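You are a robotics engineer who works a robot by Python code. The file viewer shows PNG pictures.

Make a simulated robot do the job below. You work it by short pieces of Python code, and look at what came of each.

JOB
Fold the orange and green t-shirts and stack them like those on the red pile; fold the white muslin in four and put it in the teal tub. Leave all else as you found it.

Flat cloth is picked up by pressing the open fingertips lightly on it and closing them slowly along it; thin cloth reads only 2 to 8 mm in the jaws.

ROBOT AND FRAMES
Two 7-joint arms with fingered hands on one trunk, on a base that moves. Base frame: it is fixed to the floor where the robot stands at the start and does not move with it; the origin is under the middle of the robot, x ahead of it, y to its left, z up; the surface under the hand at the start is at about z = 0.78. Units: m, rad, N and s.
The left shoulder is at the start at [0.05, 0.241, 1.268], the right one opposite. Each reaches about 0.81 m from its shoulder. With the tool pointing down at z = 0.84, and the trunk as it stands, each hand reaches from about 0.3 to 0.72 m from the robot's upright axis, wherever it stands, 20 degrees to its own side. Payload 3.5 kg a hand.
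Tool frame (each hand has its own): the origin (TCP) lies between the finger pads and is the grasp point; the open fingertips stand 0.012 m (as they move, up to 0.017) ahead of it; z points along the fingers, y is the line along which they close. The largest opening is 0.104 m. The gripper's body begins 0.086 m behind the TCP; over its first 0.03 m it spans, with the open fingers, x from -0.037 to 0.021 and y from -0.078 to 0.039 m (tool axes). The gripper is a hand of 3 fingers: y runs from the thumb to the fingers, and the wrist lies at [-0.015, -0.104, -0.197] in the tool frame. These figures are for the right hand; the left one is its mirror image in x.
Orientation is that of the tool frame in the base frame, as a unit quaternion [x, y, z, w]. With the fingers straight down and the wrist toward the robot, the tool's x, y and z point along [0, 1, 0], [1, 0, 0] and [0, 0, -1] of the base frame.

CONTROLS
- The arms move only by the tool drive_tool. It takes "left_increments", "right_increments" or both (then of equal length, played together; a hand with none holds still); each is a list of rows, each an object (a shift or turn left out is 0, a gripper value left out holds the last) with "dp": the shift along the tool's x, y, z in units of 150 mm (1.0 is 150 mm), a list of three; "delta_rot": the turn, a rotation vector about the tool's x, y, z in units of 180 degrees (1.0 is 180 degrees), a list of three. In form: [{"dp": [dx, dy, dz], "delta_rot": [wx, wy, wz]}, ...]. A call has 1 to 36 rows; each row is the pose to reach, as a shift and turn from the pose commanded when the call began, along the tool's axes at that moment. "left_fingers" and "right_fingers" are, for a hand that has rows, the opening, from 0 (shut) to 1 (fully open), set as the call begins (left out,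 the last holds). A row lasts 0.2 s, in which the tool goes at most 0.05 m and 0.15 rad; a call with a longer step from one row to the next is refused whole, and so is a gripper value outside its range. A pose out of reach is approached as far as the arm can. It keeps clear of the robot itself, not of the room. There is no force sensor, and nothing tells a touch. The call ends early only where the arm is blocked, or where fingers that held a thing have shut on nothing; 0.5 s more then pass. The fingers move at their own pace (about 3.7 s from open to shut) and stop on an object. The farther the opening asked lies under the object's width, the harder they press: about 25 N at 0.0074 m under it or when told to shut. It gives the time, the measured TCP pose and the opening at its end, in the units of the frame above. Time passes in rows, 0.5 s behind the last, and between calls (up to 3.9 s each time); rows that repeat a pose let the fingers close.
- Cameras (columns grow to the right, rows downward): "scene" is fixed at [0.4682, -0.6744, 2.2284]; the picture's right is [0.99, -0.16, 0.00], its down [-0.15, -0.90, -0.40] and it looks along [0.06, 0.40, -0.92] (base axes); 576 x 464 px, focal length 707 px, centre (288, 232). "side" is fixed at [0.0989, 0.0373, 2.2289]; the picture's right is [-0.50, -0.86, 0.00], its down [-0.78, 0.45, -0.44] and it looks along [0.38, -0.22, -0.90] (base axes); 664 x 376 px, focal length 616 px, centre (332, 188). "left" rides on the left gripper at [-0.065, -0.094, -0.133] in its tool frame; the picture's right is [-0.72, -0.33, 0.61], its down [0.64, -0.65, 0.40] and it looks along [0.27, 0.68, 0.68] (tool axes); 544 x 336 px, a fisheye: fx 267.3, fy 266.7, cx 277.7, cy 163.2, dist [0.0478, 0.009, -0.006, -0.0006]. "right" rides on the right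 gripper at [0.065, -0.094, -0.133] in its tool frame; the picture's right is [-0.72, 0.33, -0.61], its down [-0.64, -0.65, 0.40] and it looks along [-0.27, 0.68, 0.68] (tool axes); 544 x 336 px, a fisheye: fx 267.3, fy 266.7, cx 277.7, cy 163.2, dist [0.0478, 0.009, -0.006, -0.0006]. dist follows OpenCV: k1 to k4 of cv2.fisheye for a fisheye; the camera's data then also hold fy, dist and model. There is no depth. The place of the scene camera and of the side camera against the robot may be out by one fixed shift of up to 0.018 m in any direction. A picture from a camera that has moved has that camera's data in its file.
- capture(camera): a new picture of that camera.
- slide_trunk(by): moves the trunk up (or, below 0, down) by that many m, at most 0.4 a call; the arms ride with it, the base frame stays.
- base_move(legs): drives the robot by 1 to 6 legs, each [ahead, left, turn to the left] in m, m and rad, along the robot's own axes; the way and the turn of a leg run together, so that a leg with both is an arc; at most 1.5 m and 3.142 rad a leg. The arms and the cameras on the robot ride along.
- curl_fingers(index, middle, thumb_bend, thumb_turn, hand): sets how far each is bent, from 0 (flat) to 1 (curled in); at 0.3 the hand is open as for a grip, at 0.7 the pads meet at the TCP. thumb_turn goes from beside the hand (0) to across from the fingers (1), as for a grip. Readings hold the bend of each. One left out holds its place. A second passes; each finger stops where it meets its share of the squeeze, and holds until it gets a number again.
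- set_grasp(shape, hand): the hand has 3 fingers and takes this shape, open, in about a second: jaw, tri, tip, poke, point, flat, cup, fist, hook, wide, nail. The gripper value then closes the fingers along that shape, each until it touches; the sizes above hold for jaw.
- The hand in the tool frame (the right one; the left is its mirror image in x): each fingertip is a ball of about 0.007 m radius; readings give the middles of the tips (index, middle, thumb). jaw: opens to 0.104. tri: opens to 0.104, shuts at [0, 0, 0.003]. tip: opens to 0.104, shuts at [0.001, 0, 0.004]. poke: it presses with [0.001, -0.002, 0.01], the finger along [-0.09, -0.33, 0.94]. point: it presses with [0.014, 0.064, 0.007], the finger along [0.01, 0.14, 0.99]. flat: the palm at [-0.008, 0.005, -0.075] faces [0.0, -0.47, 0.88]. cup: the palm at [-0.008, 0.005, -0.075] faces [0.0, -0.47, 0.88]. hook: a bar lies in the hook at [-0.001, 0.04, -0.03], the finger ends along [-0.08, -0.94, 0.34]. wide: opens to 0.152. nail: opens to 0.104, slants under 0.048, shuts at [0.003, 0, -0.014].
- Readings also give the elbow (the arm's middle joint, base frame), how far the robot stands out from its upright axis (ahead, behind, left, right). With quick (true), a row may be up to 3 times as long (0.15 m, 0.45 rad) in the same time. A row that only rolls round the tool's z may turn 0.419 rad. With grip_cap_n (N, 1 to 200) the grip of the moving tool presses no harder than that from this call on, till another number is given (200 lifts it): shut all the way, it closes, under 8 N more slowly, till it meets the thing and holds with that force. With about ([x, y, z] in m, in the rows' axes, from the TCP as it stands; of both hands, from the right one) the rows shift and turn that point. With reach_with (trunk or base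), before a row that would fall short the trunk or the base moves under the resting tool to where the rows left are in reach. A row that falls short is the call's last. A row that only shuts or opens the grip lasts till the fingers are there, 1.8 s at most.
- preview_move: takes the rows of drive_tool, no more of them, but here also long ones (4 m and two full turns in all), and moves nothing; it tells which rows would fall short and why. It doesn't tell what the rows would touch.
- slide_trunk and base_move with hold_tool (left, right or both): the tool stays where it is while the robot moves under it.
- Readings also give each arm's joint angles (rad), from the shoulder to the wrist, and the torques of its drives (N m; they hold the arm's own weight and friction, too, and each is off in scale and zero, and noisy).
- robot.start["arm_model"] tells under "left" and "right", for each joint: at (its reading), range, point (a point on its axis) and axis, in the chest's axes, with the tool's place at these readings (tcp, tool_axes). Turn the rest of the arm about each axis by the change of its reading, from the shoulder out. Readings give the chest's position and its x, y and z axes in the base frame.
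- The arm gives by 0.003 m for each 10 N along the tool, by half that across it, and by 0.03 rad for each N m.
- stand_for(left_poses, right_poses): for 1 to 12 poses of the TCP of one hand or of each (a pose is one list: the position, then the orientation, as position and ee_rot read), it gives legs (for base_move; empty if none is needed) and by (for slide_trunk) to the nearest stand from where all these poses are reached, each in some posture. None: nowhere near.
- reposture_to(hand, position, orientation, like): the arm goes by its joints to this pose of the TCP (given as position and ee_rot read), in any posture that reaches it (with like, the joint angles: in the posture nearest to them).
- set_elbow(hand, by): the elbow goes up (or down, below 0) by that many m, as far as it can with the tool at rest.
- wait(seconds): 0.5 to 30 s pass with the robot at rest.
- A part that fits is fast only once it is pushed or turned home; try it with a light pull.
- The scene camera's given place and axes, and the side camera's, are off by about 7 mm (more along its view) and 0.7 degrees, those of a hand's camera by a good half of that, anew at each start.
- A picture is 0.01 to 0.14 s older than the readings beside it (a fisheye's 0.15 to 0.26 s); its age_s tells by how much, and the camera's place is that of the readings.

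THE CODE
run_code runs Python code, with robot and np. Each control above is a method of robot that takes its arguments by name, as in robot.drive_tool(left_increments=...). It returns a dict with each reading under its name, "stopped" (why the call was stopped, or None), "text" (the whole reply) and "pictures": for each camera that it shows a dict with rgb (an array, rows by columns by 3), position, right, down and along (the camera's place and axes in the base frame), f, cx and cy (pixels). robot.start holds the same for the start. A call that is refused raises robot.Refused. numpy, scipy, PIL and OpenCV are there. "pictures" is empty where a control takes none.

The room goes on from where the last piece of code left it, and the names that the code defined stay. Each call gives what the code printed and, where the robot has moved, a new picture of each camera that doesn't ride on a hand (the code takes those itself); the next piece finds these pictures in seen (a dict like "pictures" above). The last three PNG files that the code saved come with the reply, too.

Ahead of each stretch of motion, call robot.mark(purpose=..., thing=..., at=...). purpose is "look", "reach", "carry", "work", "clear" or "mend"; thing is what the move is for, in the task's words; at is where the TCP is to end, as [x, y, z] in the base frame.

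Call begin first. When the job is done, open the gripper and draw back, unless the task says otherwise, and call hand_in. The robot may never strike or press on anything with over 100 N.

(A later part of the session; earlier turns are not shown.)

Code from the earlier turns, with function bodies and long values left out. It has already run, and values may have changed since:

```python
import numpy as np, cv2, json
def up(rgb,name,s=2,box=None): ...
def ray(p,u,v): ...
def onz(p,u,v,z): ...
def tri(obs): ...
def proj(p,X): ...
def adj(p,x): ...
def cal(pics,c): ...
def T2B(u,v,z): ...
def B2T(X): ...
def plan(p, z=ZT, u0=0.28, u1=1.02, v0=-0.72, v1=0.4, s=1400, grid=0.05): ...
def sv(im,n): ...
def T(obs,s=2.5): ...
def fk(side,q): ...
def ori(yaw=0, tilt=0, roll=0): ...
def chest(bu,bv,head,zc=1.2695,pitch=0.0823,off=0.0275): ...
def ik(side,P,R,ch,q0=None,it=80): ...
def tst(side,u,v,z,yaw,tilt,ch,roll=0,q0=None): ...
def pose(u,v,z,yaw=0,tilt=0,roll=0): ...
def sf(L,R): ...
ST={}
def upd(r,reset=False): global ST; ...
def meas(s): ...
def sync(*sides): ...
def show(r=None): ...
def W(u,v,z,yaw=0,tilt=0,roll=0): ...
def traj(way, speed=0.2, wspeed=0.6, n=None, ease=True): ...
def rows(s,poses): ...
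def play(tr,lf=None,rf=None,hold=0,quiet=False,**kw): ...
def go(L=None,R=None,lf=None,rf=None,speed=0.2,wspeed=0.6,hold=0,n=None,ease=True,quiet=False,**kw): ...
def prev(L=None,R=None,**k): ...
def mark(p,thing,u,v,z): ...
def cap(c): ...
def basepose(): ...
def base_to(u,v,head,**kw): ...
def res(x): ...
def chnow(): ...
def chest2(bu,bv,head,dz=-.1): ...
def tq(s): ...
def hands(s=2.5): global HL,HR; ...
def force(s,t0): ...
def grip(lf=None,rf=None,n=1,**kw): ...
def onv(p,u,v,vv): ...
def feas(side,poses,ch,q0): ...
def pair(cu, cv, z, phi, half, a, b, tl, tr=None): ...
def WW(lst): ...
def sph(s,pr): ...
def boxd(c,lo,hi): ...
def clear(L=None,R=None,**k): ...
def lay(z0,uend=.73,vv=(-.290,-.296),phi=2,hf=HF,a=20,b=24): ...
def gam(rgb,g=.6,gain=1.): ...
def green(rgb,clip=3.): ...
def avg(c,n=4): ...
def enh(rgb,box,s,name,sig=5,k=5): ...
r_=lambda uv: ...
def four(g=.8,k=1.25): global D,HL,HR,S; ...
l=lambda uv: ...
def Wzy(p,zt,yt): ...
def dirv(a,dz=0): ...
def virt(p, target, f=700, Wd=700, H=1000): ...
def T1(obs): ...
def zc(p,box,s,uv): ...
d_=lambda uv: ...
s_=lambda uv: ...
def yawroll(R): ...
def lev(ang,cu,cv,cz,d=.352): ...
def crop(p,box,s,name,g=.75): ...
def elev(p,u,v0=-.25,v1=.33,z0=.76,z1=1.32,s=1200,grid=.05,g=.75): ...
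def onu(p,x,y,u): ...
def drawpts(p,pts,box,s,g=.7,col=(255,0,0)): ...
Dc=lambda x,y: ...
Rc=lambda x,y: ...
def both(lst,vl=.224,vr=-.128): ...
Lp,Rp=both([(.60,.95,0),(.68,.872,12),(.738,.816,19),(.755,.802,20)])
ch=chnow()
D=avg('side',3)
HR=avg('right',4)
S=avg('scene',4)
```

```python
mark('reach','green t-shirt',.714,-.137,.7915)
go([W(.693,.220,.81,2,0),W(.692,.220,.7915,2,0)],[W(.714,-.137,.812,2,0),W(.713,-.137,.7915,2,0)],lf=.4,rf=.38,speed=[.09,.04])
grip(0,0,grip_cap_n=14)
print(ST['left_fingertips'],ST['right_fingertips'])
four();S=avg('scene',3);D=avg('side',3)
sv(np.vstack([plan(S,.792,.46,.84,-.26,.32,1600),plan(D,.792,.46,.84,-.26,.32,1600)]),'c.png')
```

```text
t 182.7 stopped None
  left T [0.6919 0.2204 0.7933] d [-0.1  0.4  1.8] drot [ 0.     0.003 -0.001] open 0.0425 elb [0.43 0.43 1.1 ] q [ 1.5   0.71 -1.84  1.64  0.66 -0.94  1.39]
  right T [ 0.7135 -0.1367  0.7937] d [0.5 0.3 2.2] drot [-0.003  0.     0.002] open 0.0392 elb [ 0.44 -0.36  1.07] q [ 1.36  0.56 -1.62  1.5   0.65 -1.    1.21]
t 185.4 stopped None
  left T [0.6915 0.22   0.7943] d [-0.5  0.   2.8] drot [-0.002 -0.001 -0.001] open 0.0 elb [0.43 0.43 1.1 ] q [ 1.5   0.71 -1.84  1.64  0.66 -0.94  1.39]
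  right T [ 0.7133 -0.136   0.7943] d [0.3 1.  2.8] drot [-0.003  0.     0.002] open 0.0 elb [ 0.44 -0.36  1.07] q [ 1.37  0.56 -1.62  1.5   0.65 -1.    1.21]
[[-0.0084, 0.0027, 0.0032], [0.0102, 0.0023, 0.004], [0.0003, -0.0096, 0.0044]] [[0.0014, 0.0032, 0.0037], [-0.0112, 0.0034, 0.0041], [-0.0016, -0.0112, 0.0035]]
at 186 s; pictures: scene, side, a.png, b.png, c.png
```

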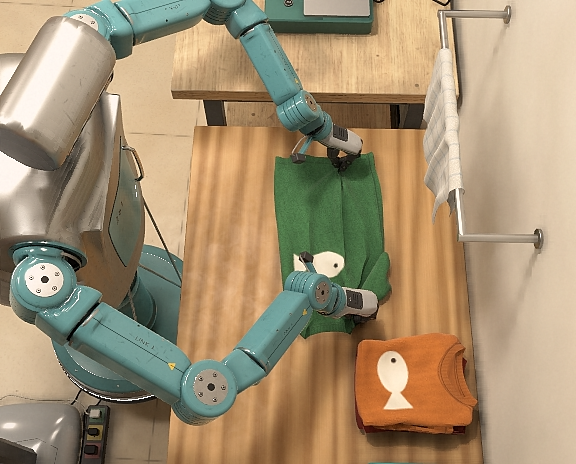

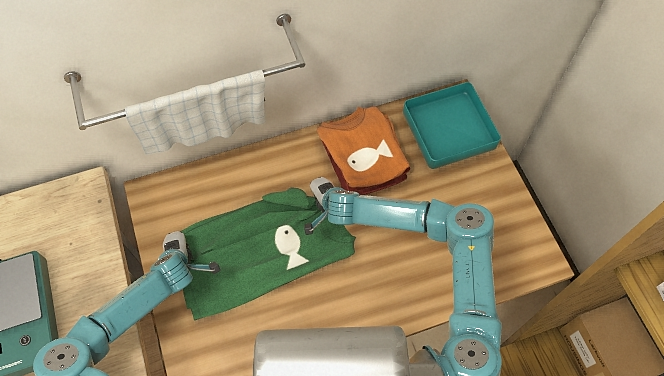

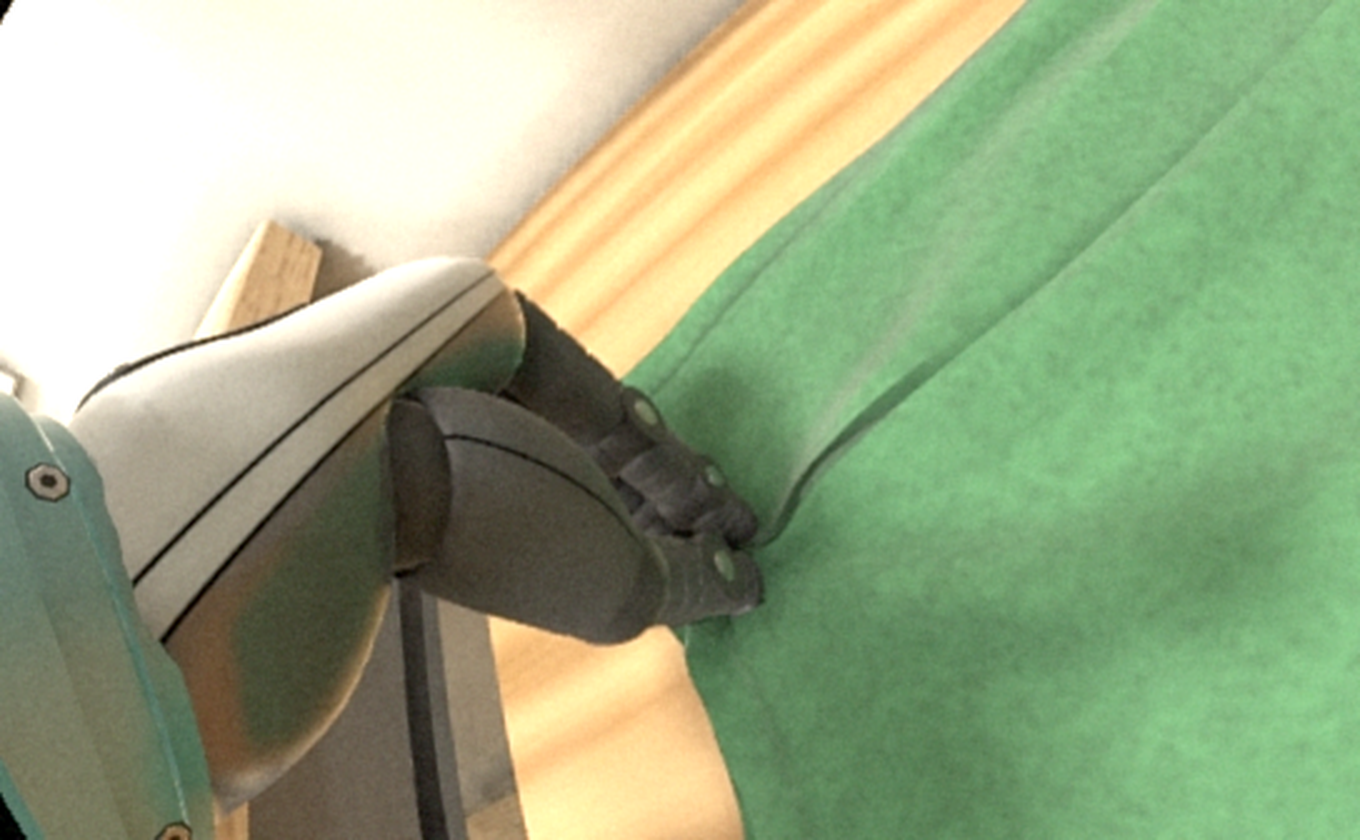

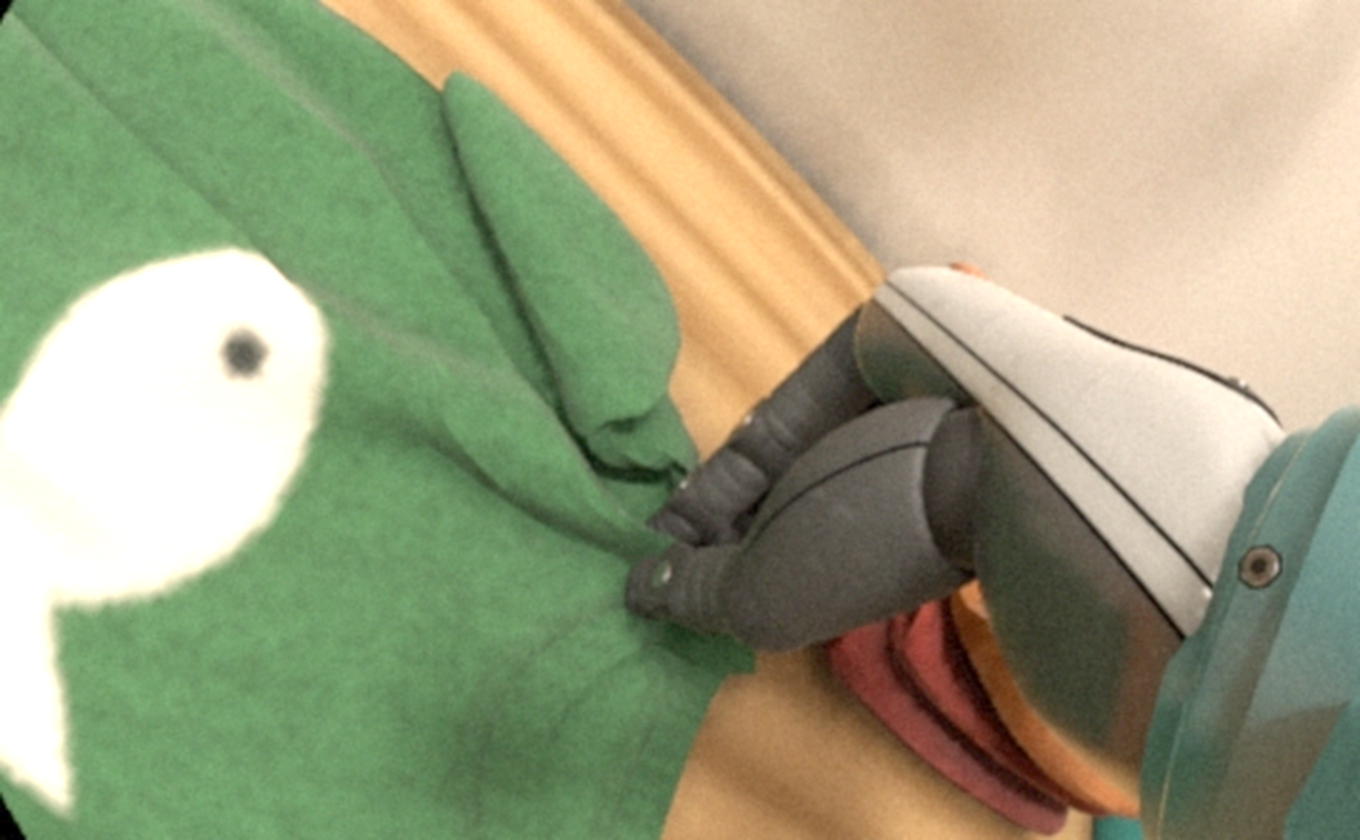

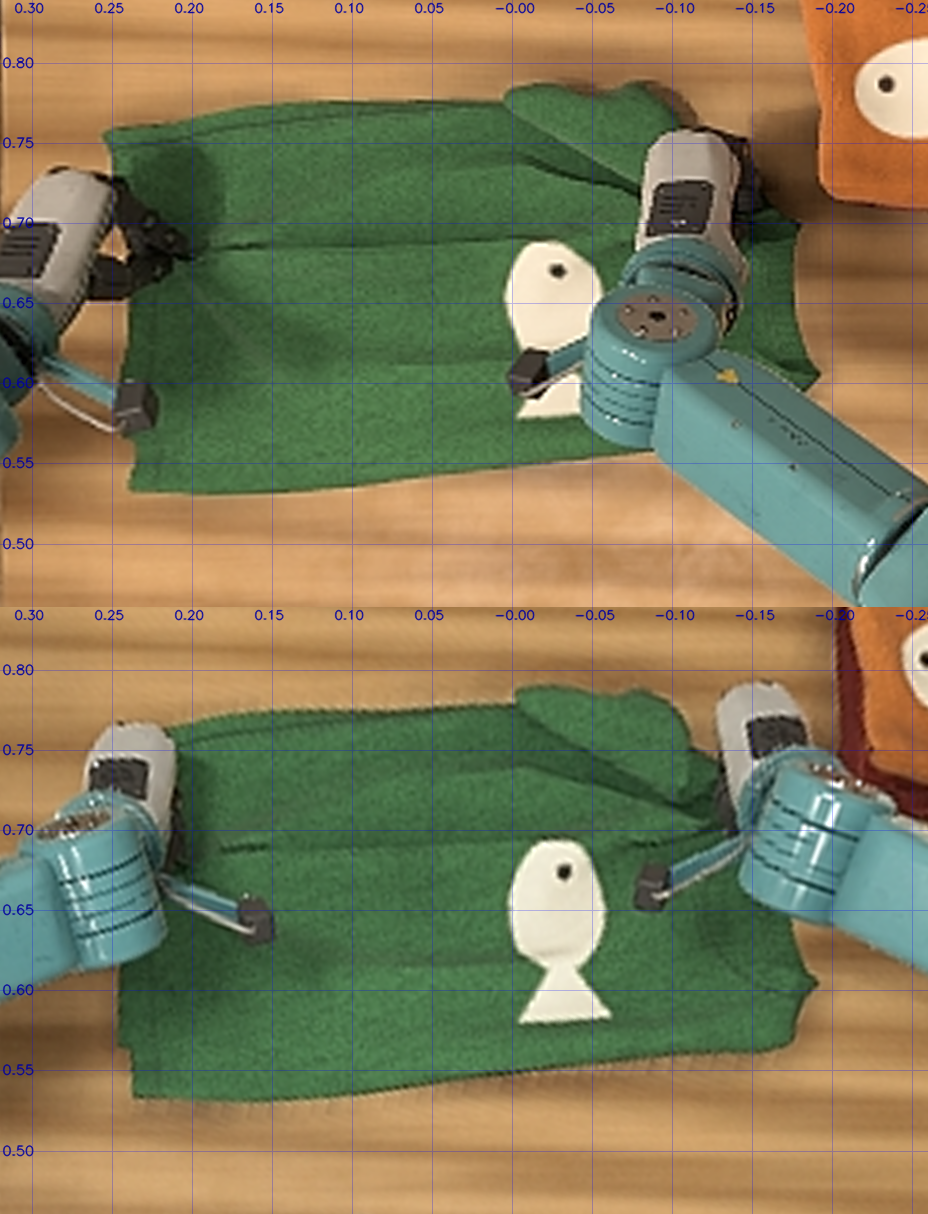

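```python
Lp=[W(.684,.221,.815,2,0),W(.64,.221,.885,2,-8),W(.562,.221,.948,2,-18)]
Rp=[W(.706,-.136,.815,2,0),W(.665,-.136,.883,2,-8),W(.590,-.135,.945,2,-18)]
prev(Lp,Rp)
mark('work','green t-shirt',.59,-.135,.945)
go(Lp,Rp,speed=[.06,.11,.12])
print(ST['left_fingertips'],ST['right_fingertips'])
four();S=avg('scene',3);D=avg('side',3)
crop(S,(230,90,420,350),4,'c.png')
```

```text
7 rows: every row is in reach
left fingertips at the last pose, as now bent (base frame): [[0.591, 0.107, 0.944], [0.595, 0.126, 0.943], [0.582, 0.118, 0.947]]
right fingertips at the last pose, as now bent (base frame): [[0.558, -0.237, 0.94], [0.556, -0.25, 0.94], [0.544, -0.238, 0.945]]
t 188.7 stopped None
  left T [0.5614 0.2211 0.9477] d [-0.6  0.1 -0.3] drot [ 0.    -0.002 -0.001] open 0.0 elb [0.39 0.48 1.19] q [ 1.86  0.93 -1.72  2.11  1.3  -1.37  1.25]
  right T [ 0.5906 -0.1347  0.9449] d [ 0.6  0.3 -0.1] drot [-0.004  0.     0.   ] open 0.0 elb [ 0.43 -0.4   1.15] q [ 1.66  0.72 -1.49  1.96  1.22 -1.5   1.2 ]
[[-0.0099, 0.0009, 0.0039], [0.0115, 0.0021, 0.0042], [0.0004, -0.0087, 0.0039]] [[0.0014, 0.0032, 0.0037], [-0.0112, 0.0034, 0.0041], [-0.0016, -0.0112, 0.0035]]
at 189 s; pictures: scene, side, a.png, b.png, c.png
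```

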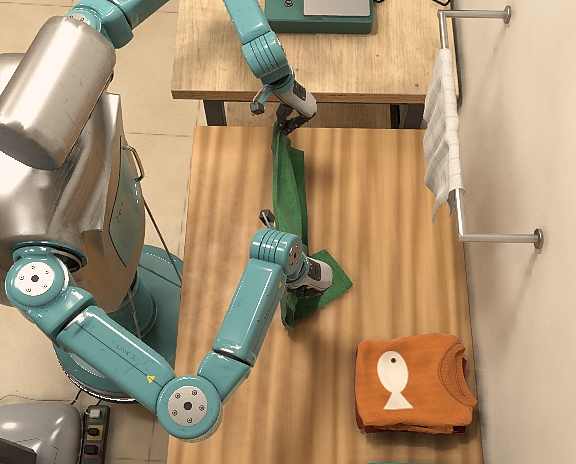

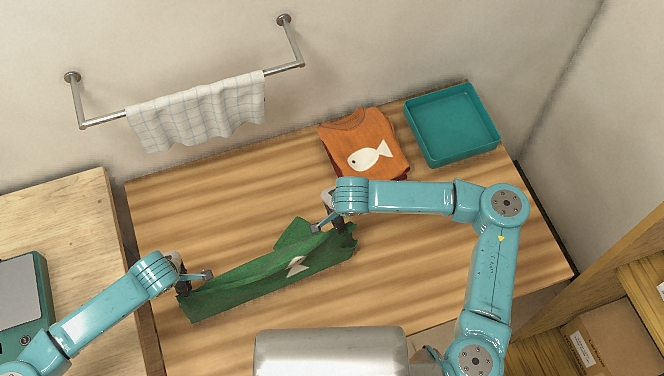

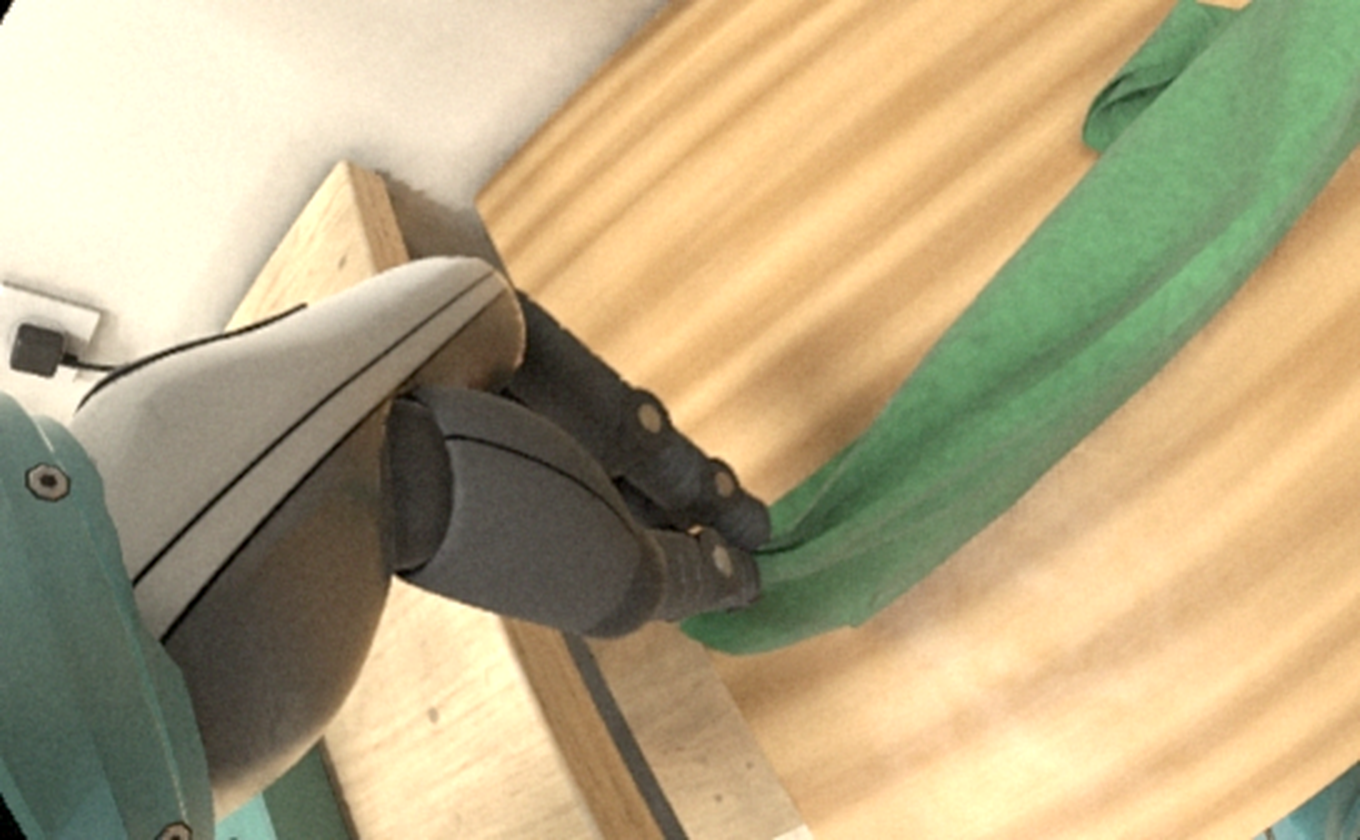

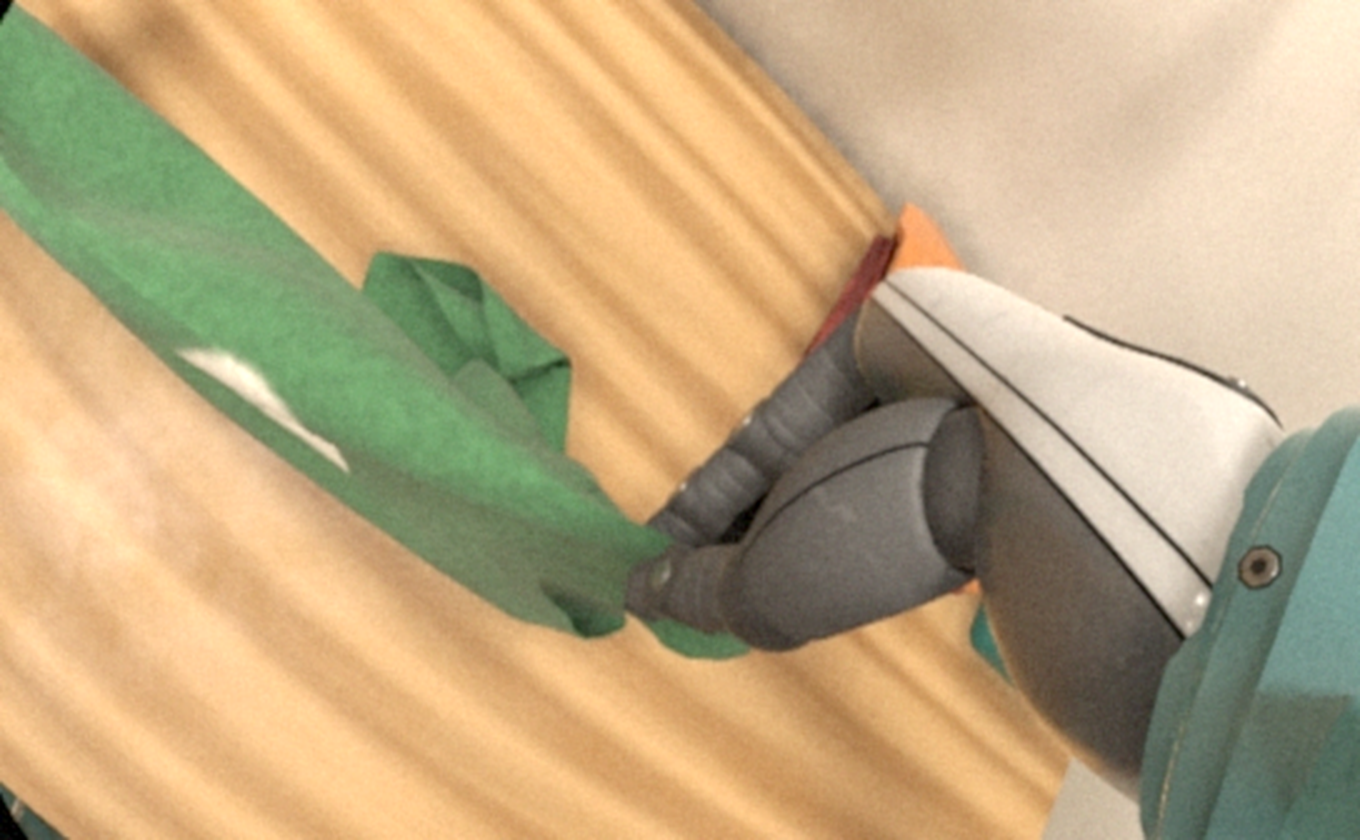

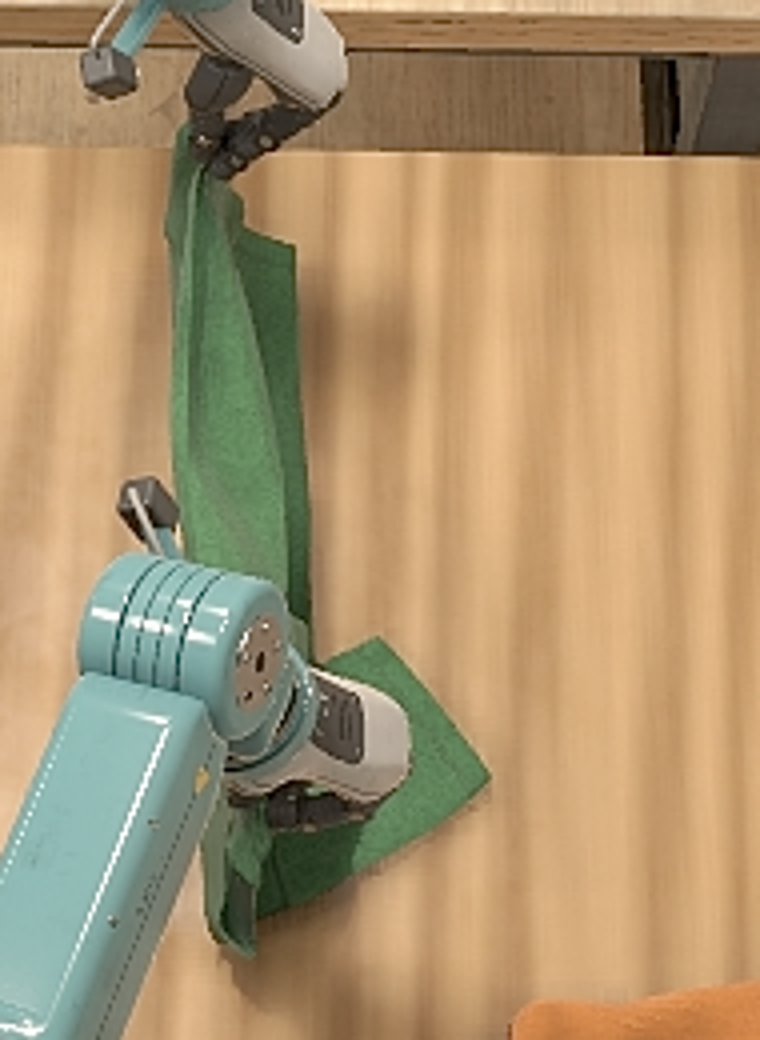

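```python
HL=avg('left',4);HR=avg('right',4);D=avg('side',4)
crop(HL,(400,0,544,100),8,'a.png',.7);crop(HR,(110,70,290,220),7,'b.png',.7);crop(D,(250,195,370,300),9,'c.png',.65)
```

```text
at 189 s; pictures: a.png, b.png, c.png
```

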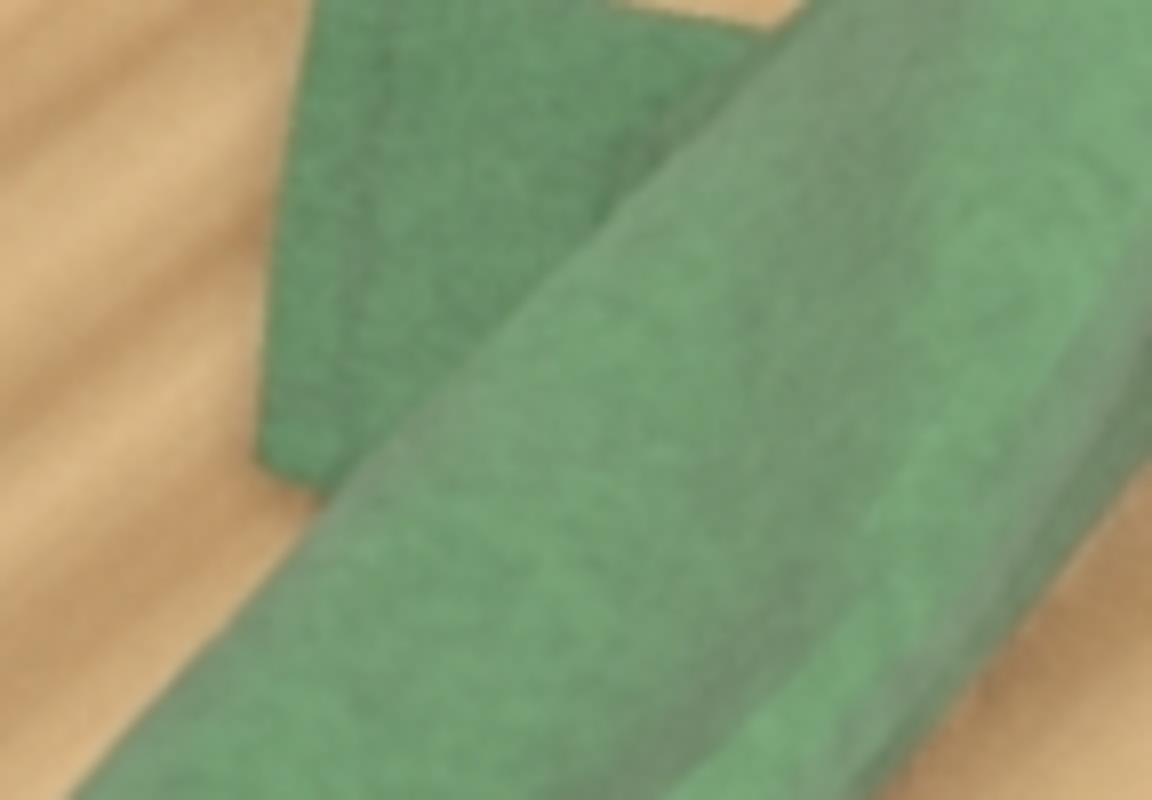

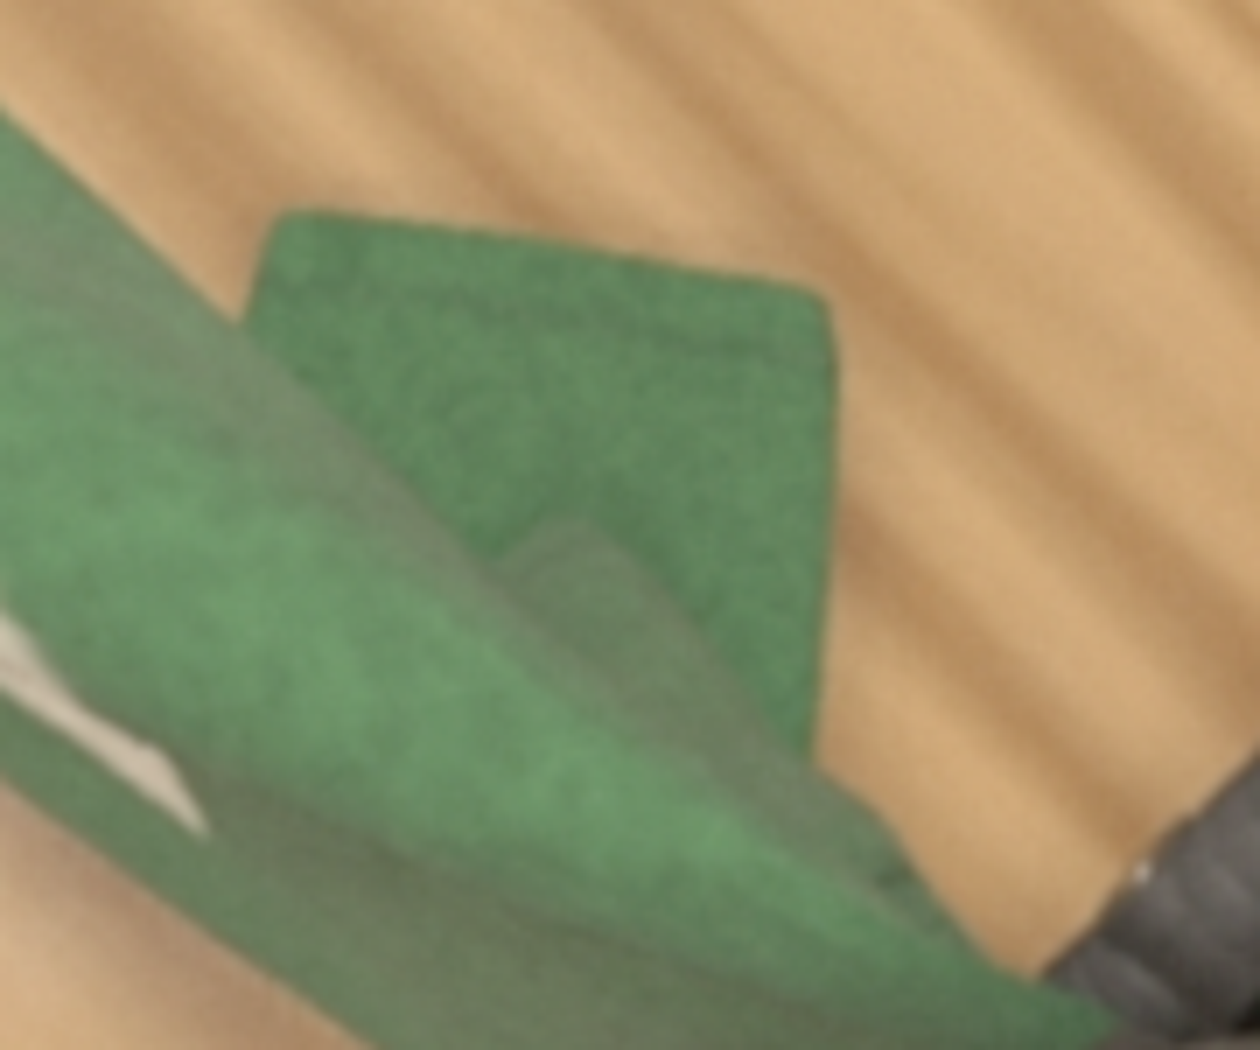

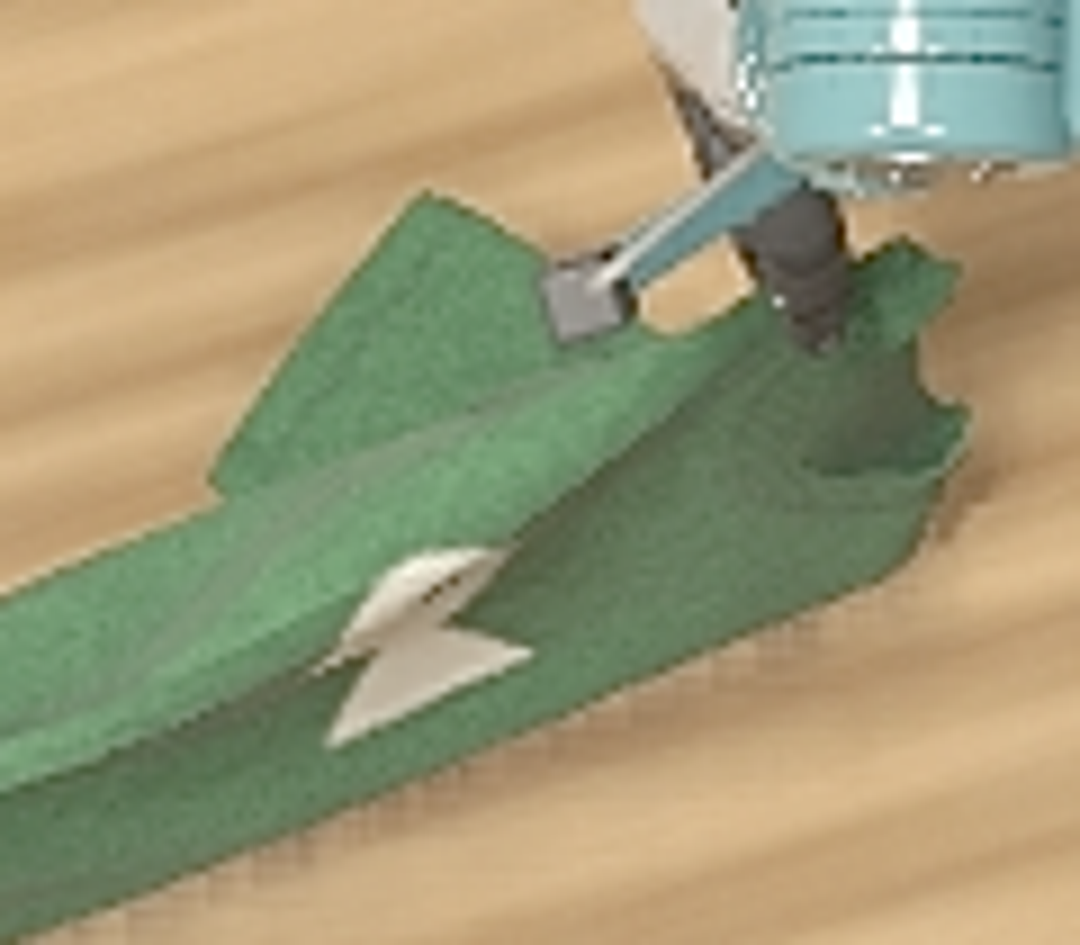

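```python
Lp=[W(.585,.223,.895,2,-20),W(.615,.224,.852,2,-22),W(.658,.224,.828,2,-23),W(.695,.223,.810,2,-23)]
Rp=[W(.622,-.137,.90,2,-20),W(.654,-.137,.86,2,-22),W(.692,-.137,.832,2,-22),W(.724,-.136,.813,2,-22)]
prev(Lp,Rp)
mark('work','green t-shirt',.724,-.136,.813)
go(Lp,Rp,speed=[.1,.1,.09,.07])
print(ST['left_fingertips'],ST['right_fingertips'])
four();S=avg('scene',3);D=avg('side',3)
sv(np.vstack([plan(S,.795,.46,.84,-.26,.32,1600),plan(D,.795,.46,.84,-.26,.32,1600)]),'c.png')
```

```text
7 rows: every row is in reach
left fingertips at the last pose, as now bent (base frame): [[0.721, 0.085, 0.806], [0.725, 0.106, 0.805], [0.714, 0.096, 0.81]]
right fingertips at the last pose, as now bent (base frame): [[0.69, -0.262, 0.808], [0.688, -0.275, 0.808], [0.675, -0.263, 0.814]]
t 192.4 stopped None
  left T [0.6946 0.2227 0.8095] d [-0.4 -0.3 -0.5] drot [-0.002 -0.001 -0.003] open 0.0 elb [0.45 0.39 1.12] q [ 1.56  0.55 -1.76  1.23  1.34 -1.09  0.81]
  right T [ 0.7241 -0.1354  0.8136] d [0.1 0.6 0.6] drot [ 0.001  0.    -0.002] open 0.0 elb [ 0.47 -0.3   1.09] q [ 1.46  0.34 -1.53  1.    1.22 -1.18  0.68]
[[-0.0099, 0.0009, 0.0039], [0.0115, 0.0021, 0.0042], [0.0004, -0.0087, 0.0039]] [[0.0014, 0.0032, 0.0037], [-0.0112, 0.0034, 0.0041], [-0.0016, -0.0112, 0.0035]]
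at 192 s; pictures: scene, side, a.png, b.png, c.png
```

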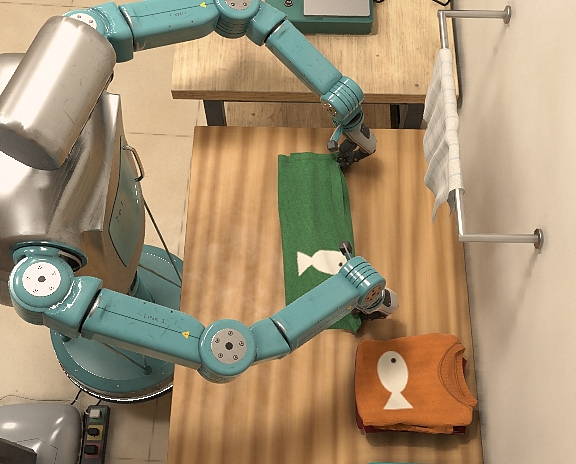

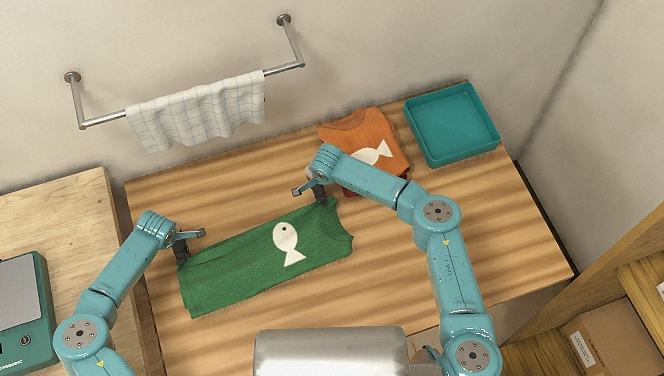

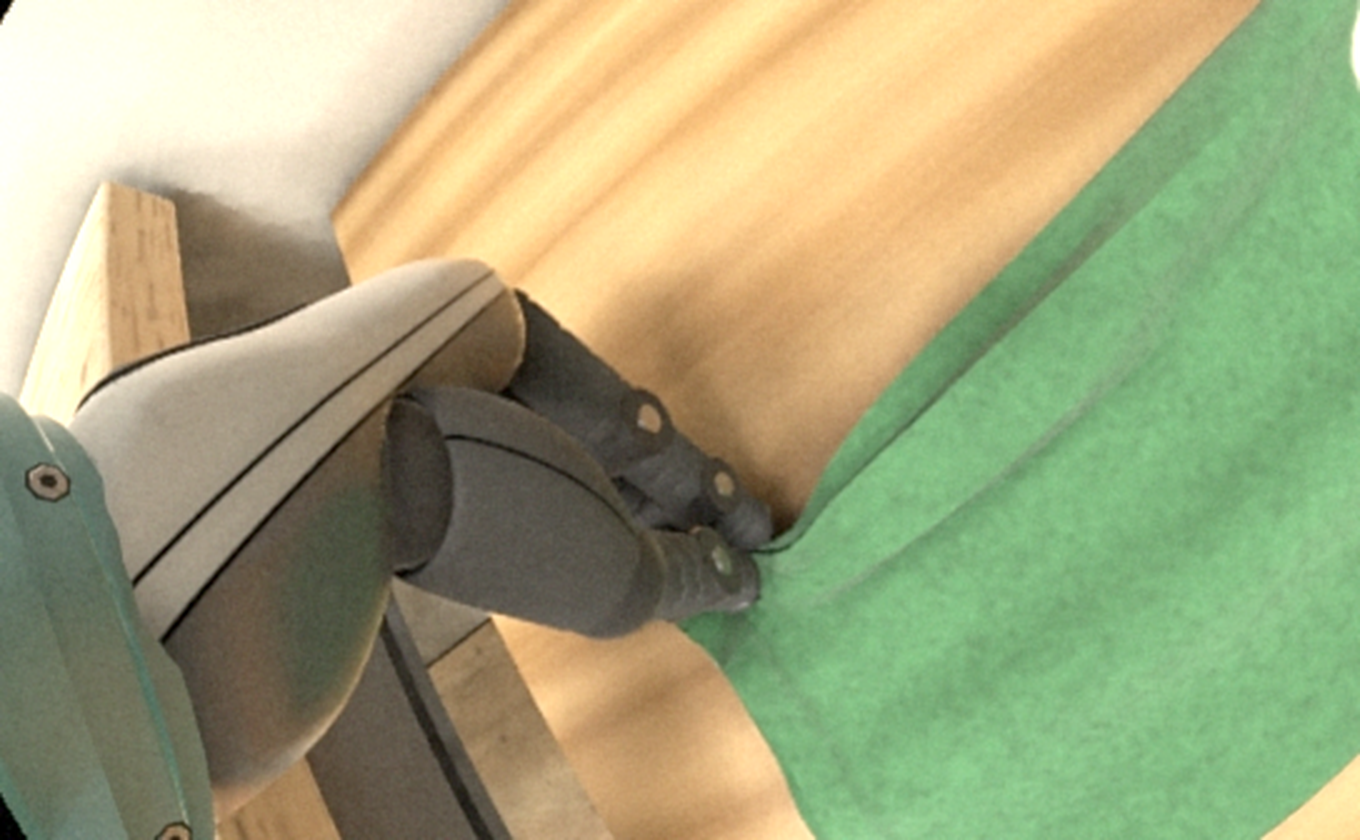

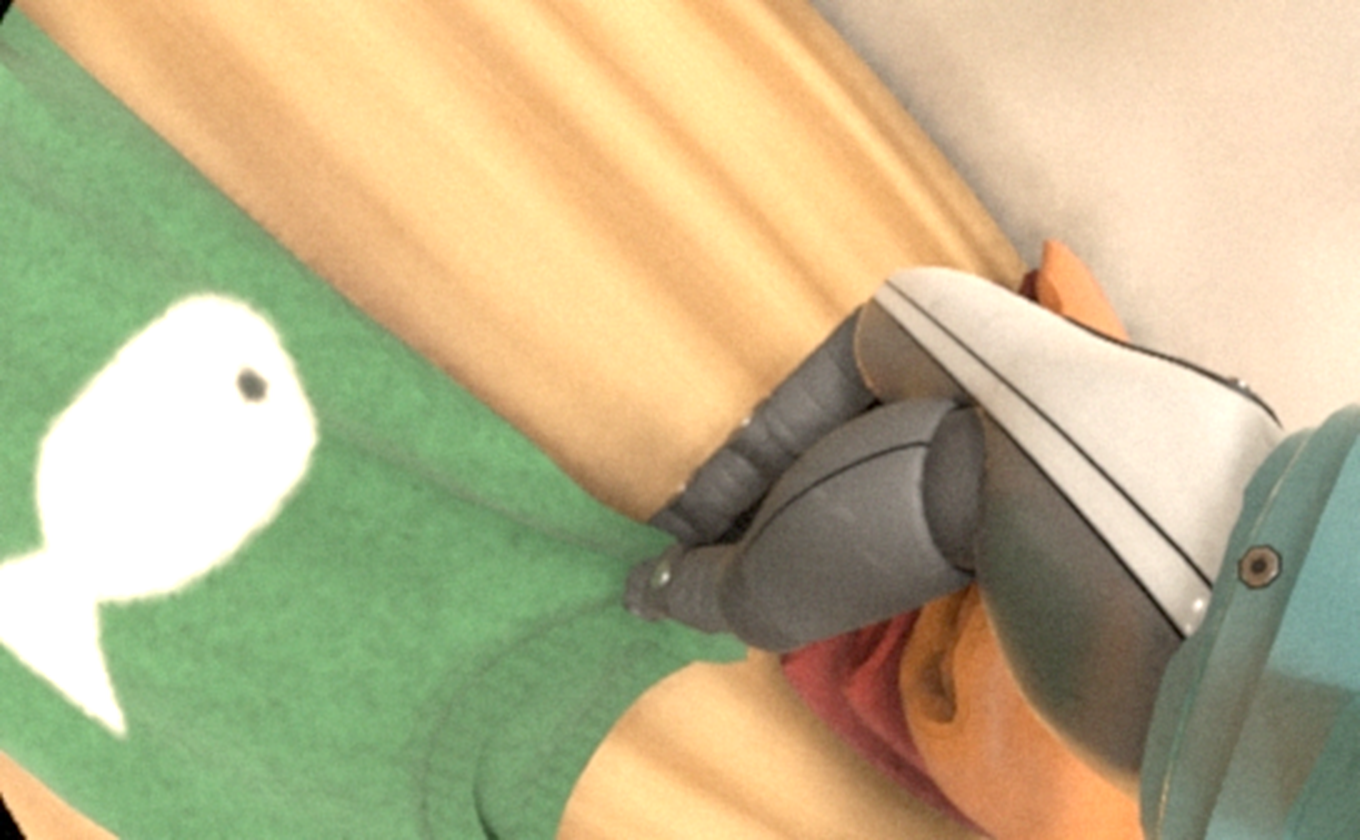

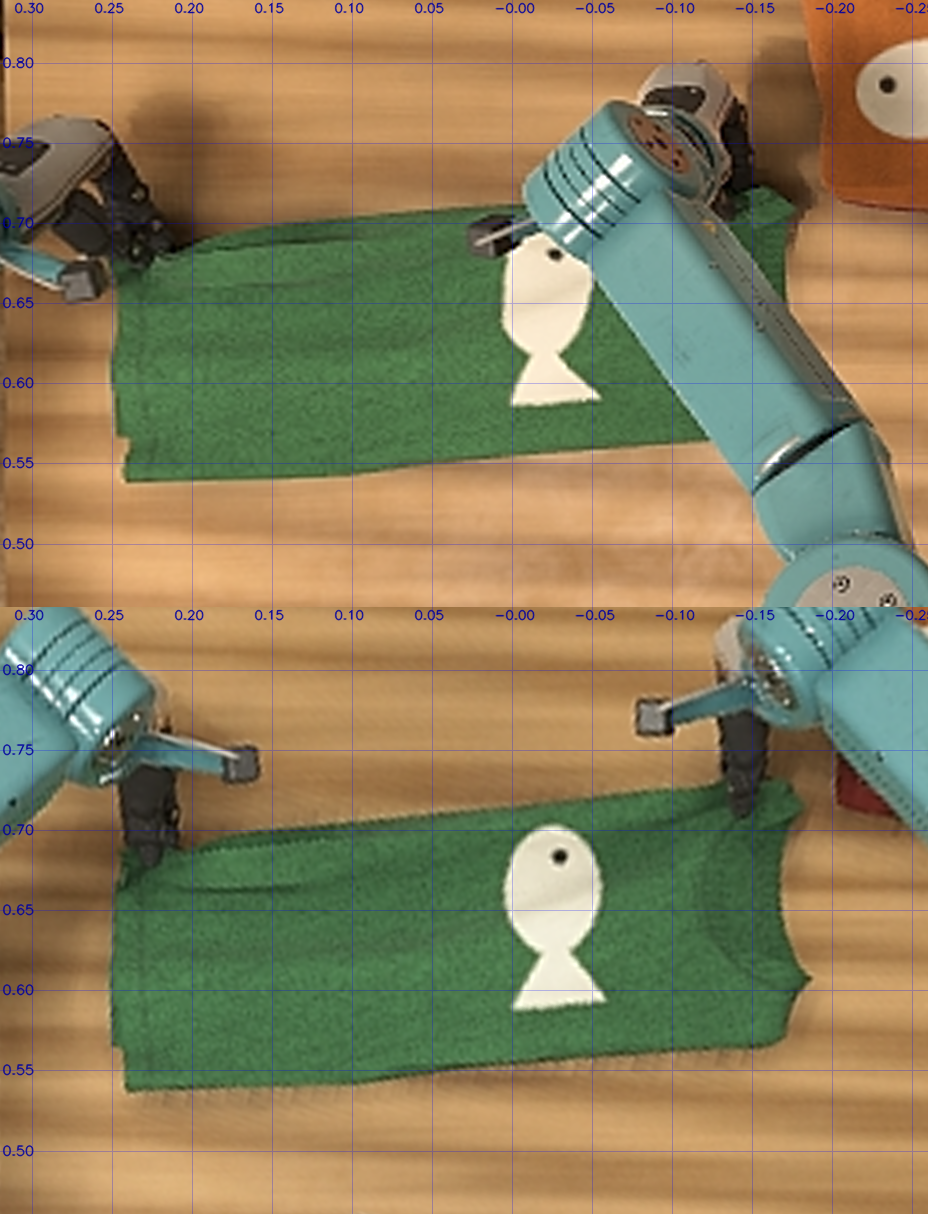

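```python
mark('work','green t-shirt',.721,-.136,.803)
go([W(.692,.222,.800,2,0)],[W(.721,-.136,.803,2,0)],speed=.05,wspeed=.5,quiet=True)
mark('clear','green t-shirt',.725,-.12,.87)
go([W(.697,.222,.802,2,0),W(.702,.222,.806,2,0)],[W(.726,-.136,.805,2,0),W(.731,-.136,.809,2,0)],lf=.35,rf=.35,n=5,ease=False,quiet=True)
go([W(.703,.22,.835,0,0),W(.70,.19,.875,-22,0)],[W(.732,-.134,.838,0,0),W(.70,-.10,.88,-14,0)],speed=.12)
four();S=avg('scene',3);D=avg('side',3)
sv(np.vstack([plan(S,.797,.46,.84,-.26,.32,1600),plan(D,.797,.46,.84,-.26,.32,1600)]),'c.png')
```

```text
t 197.1 stopped None
  left T [0.6998 0.1907 0.875 ] d [-0.2  0.7  0. ] drot [-0.004  0.003  0.   ] open 0.0367 elb [0.43 0.44 1.15] q [ 1.71  0.75 -1.85  1.67  1.05 -0.76  0.81]
  right T [ 0.7001 -0.1003  0.8802] d [ 0.1 -0.3  0.2] drot [-0.004  0.002 -0.005] open 0.036 elb [ 0.46 -0.34  1.1 ] q [ 1.5   0.47 -1.56  1.64  0.71 -1.42  1.5 ]
at 197 s; pictures: scene, side, a.png, b.png, c.png
```

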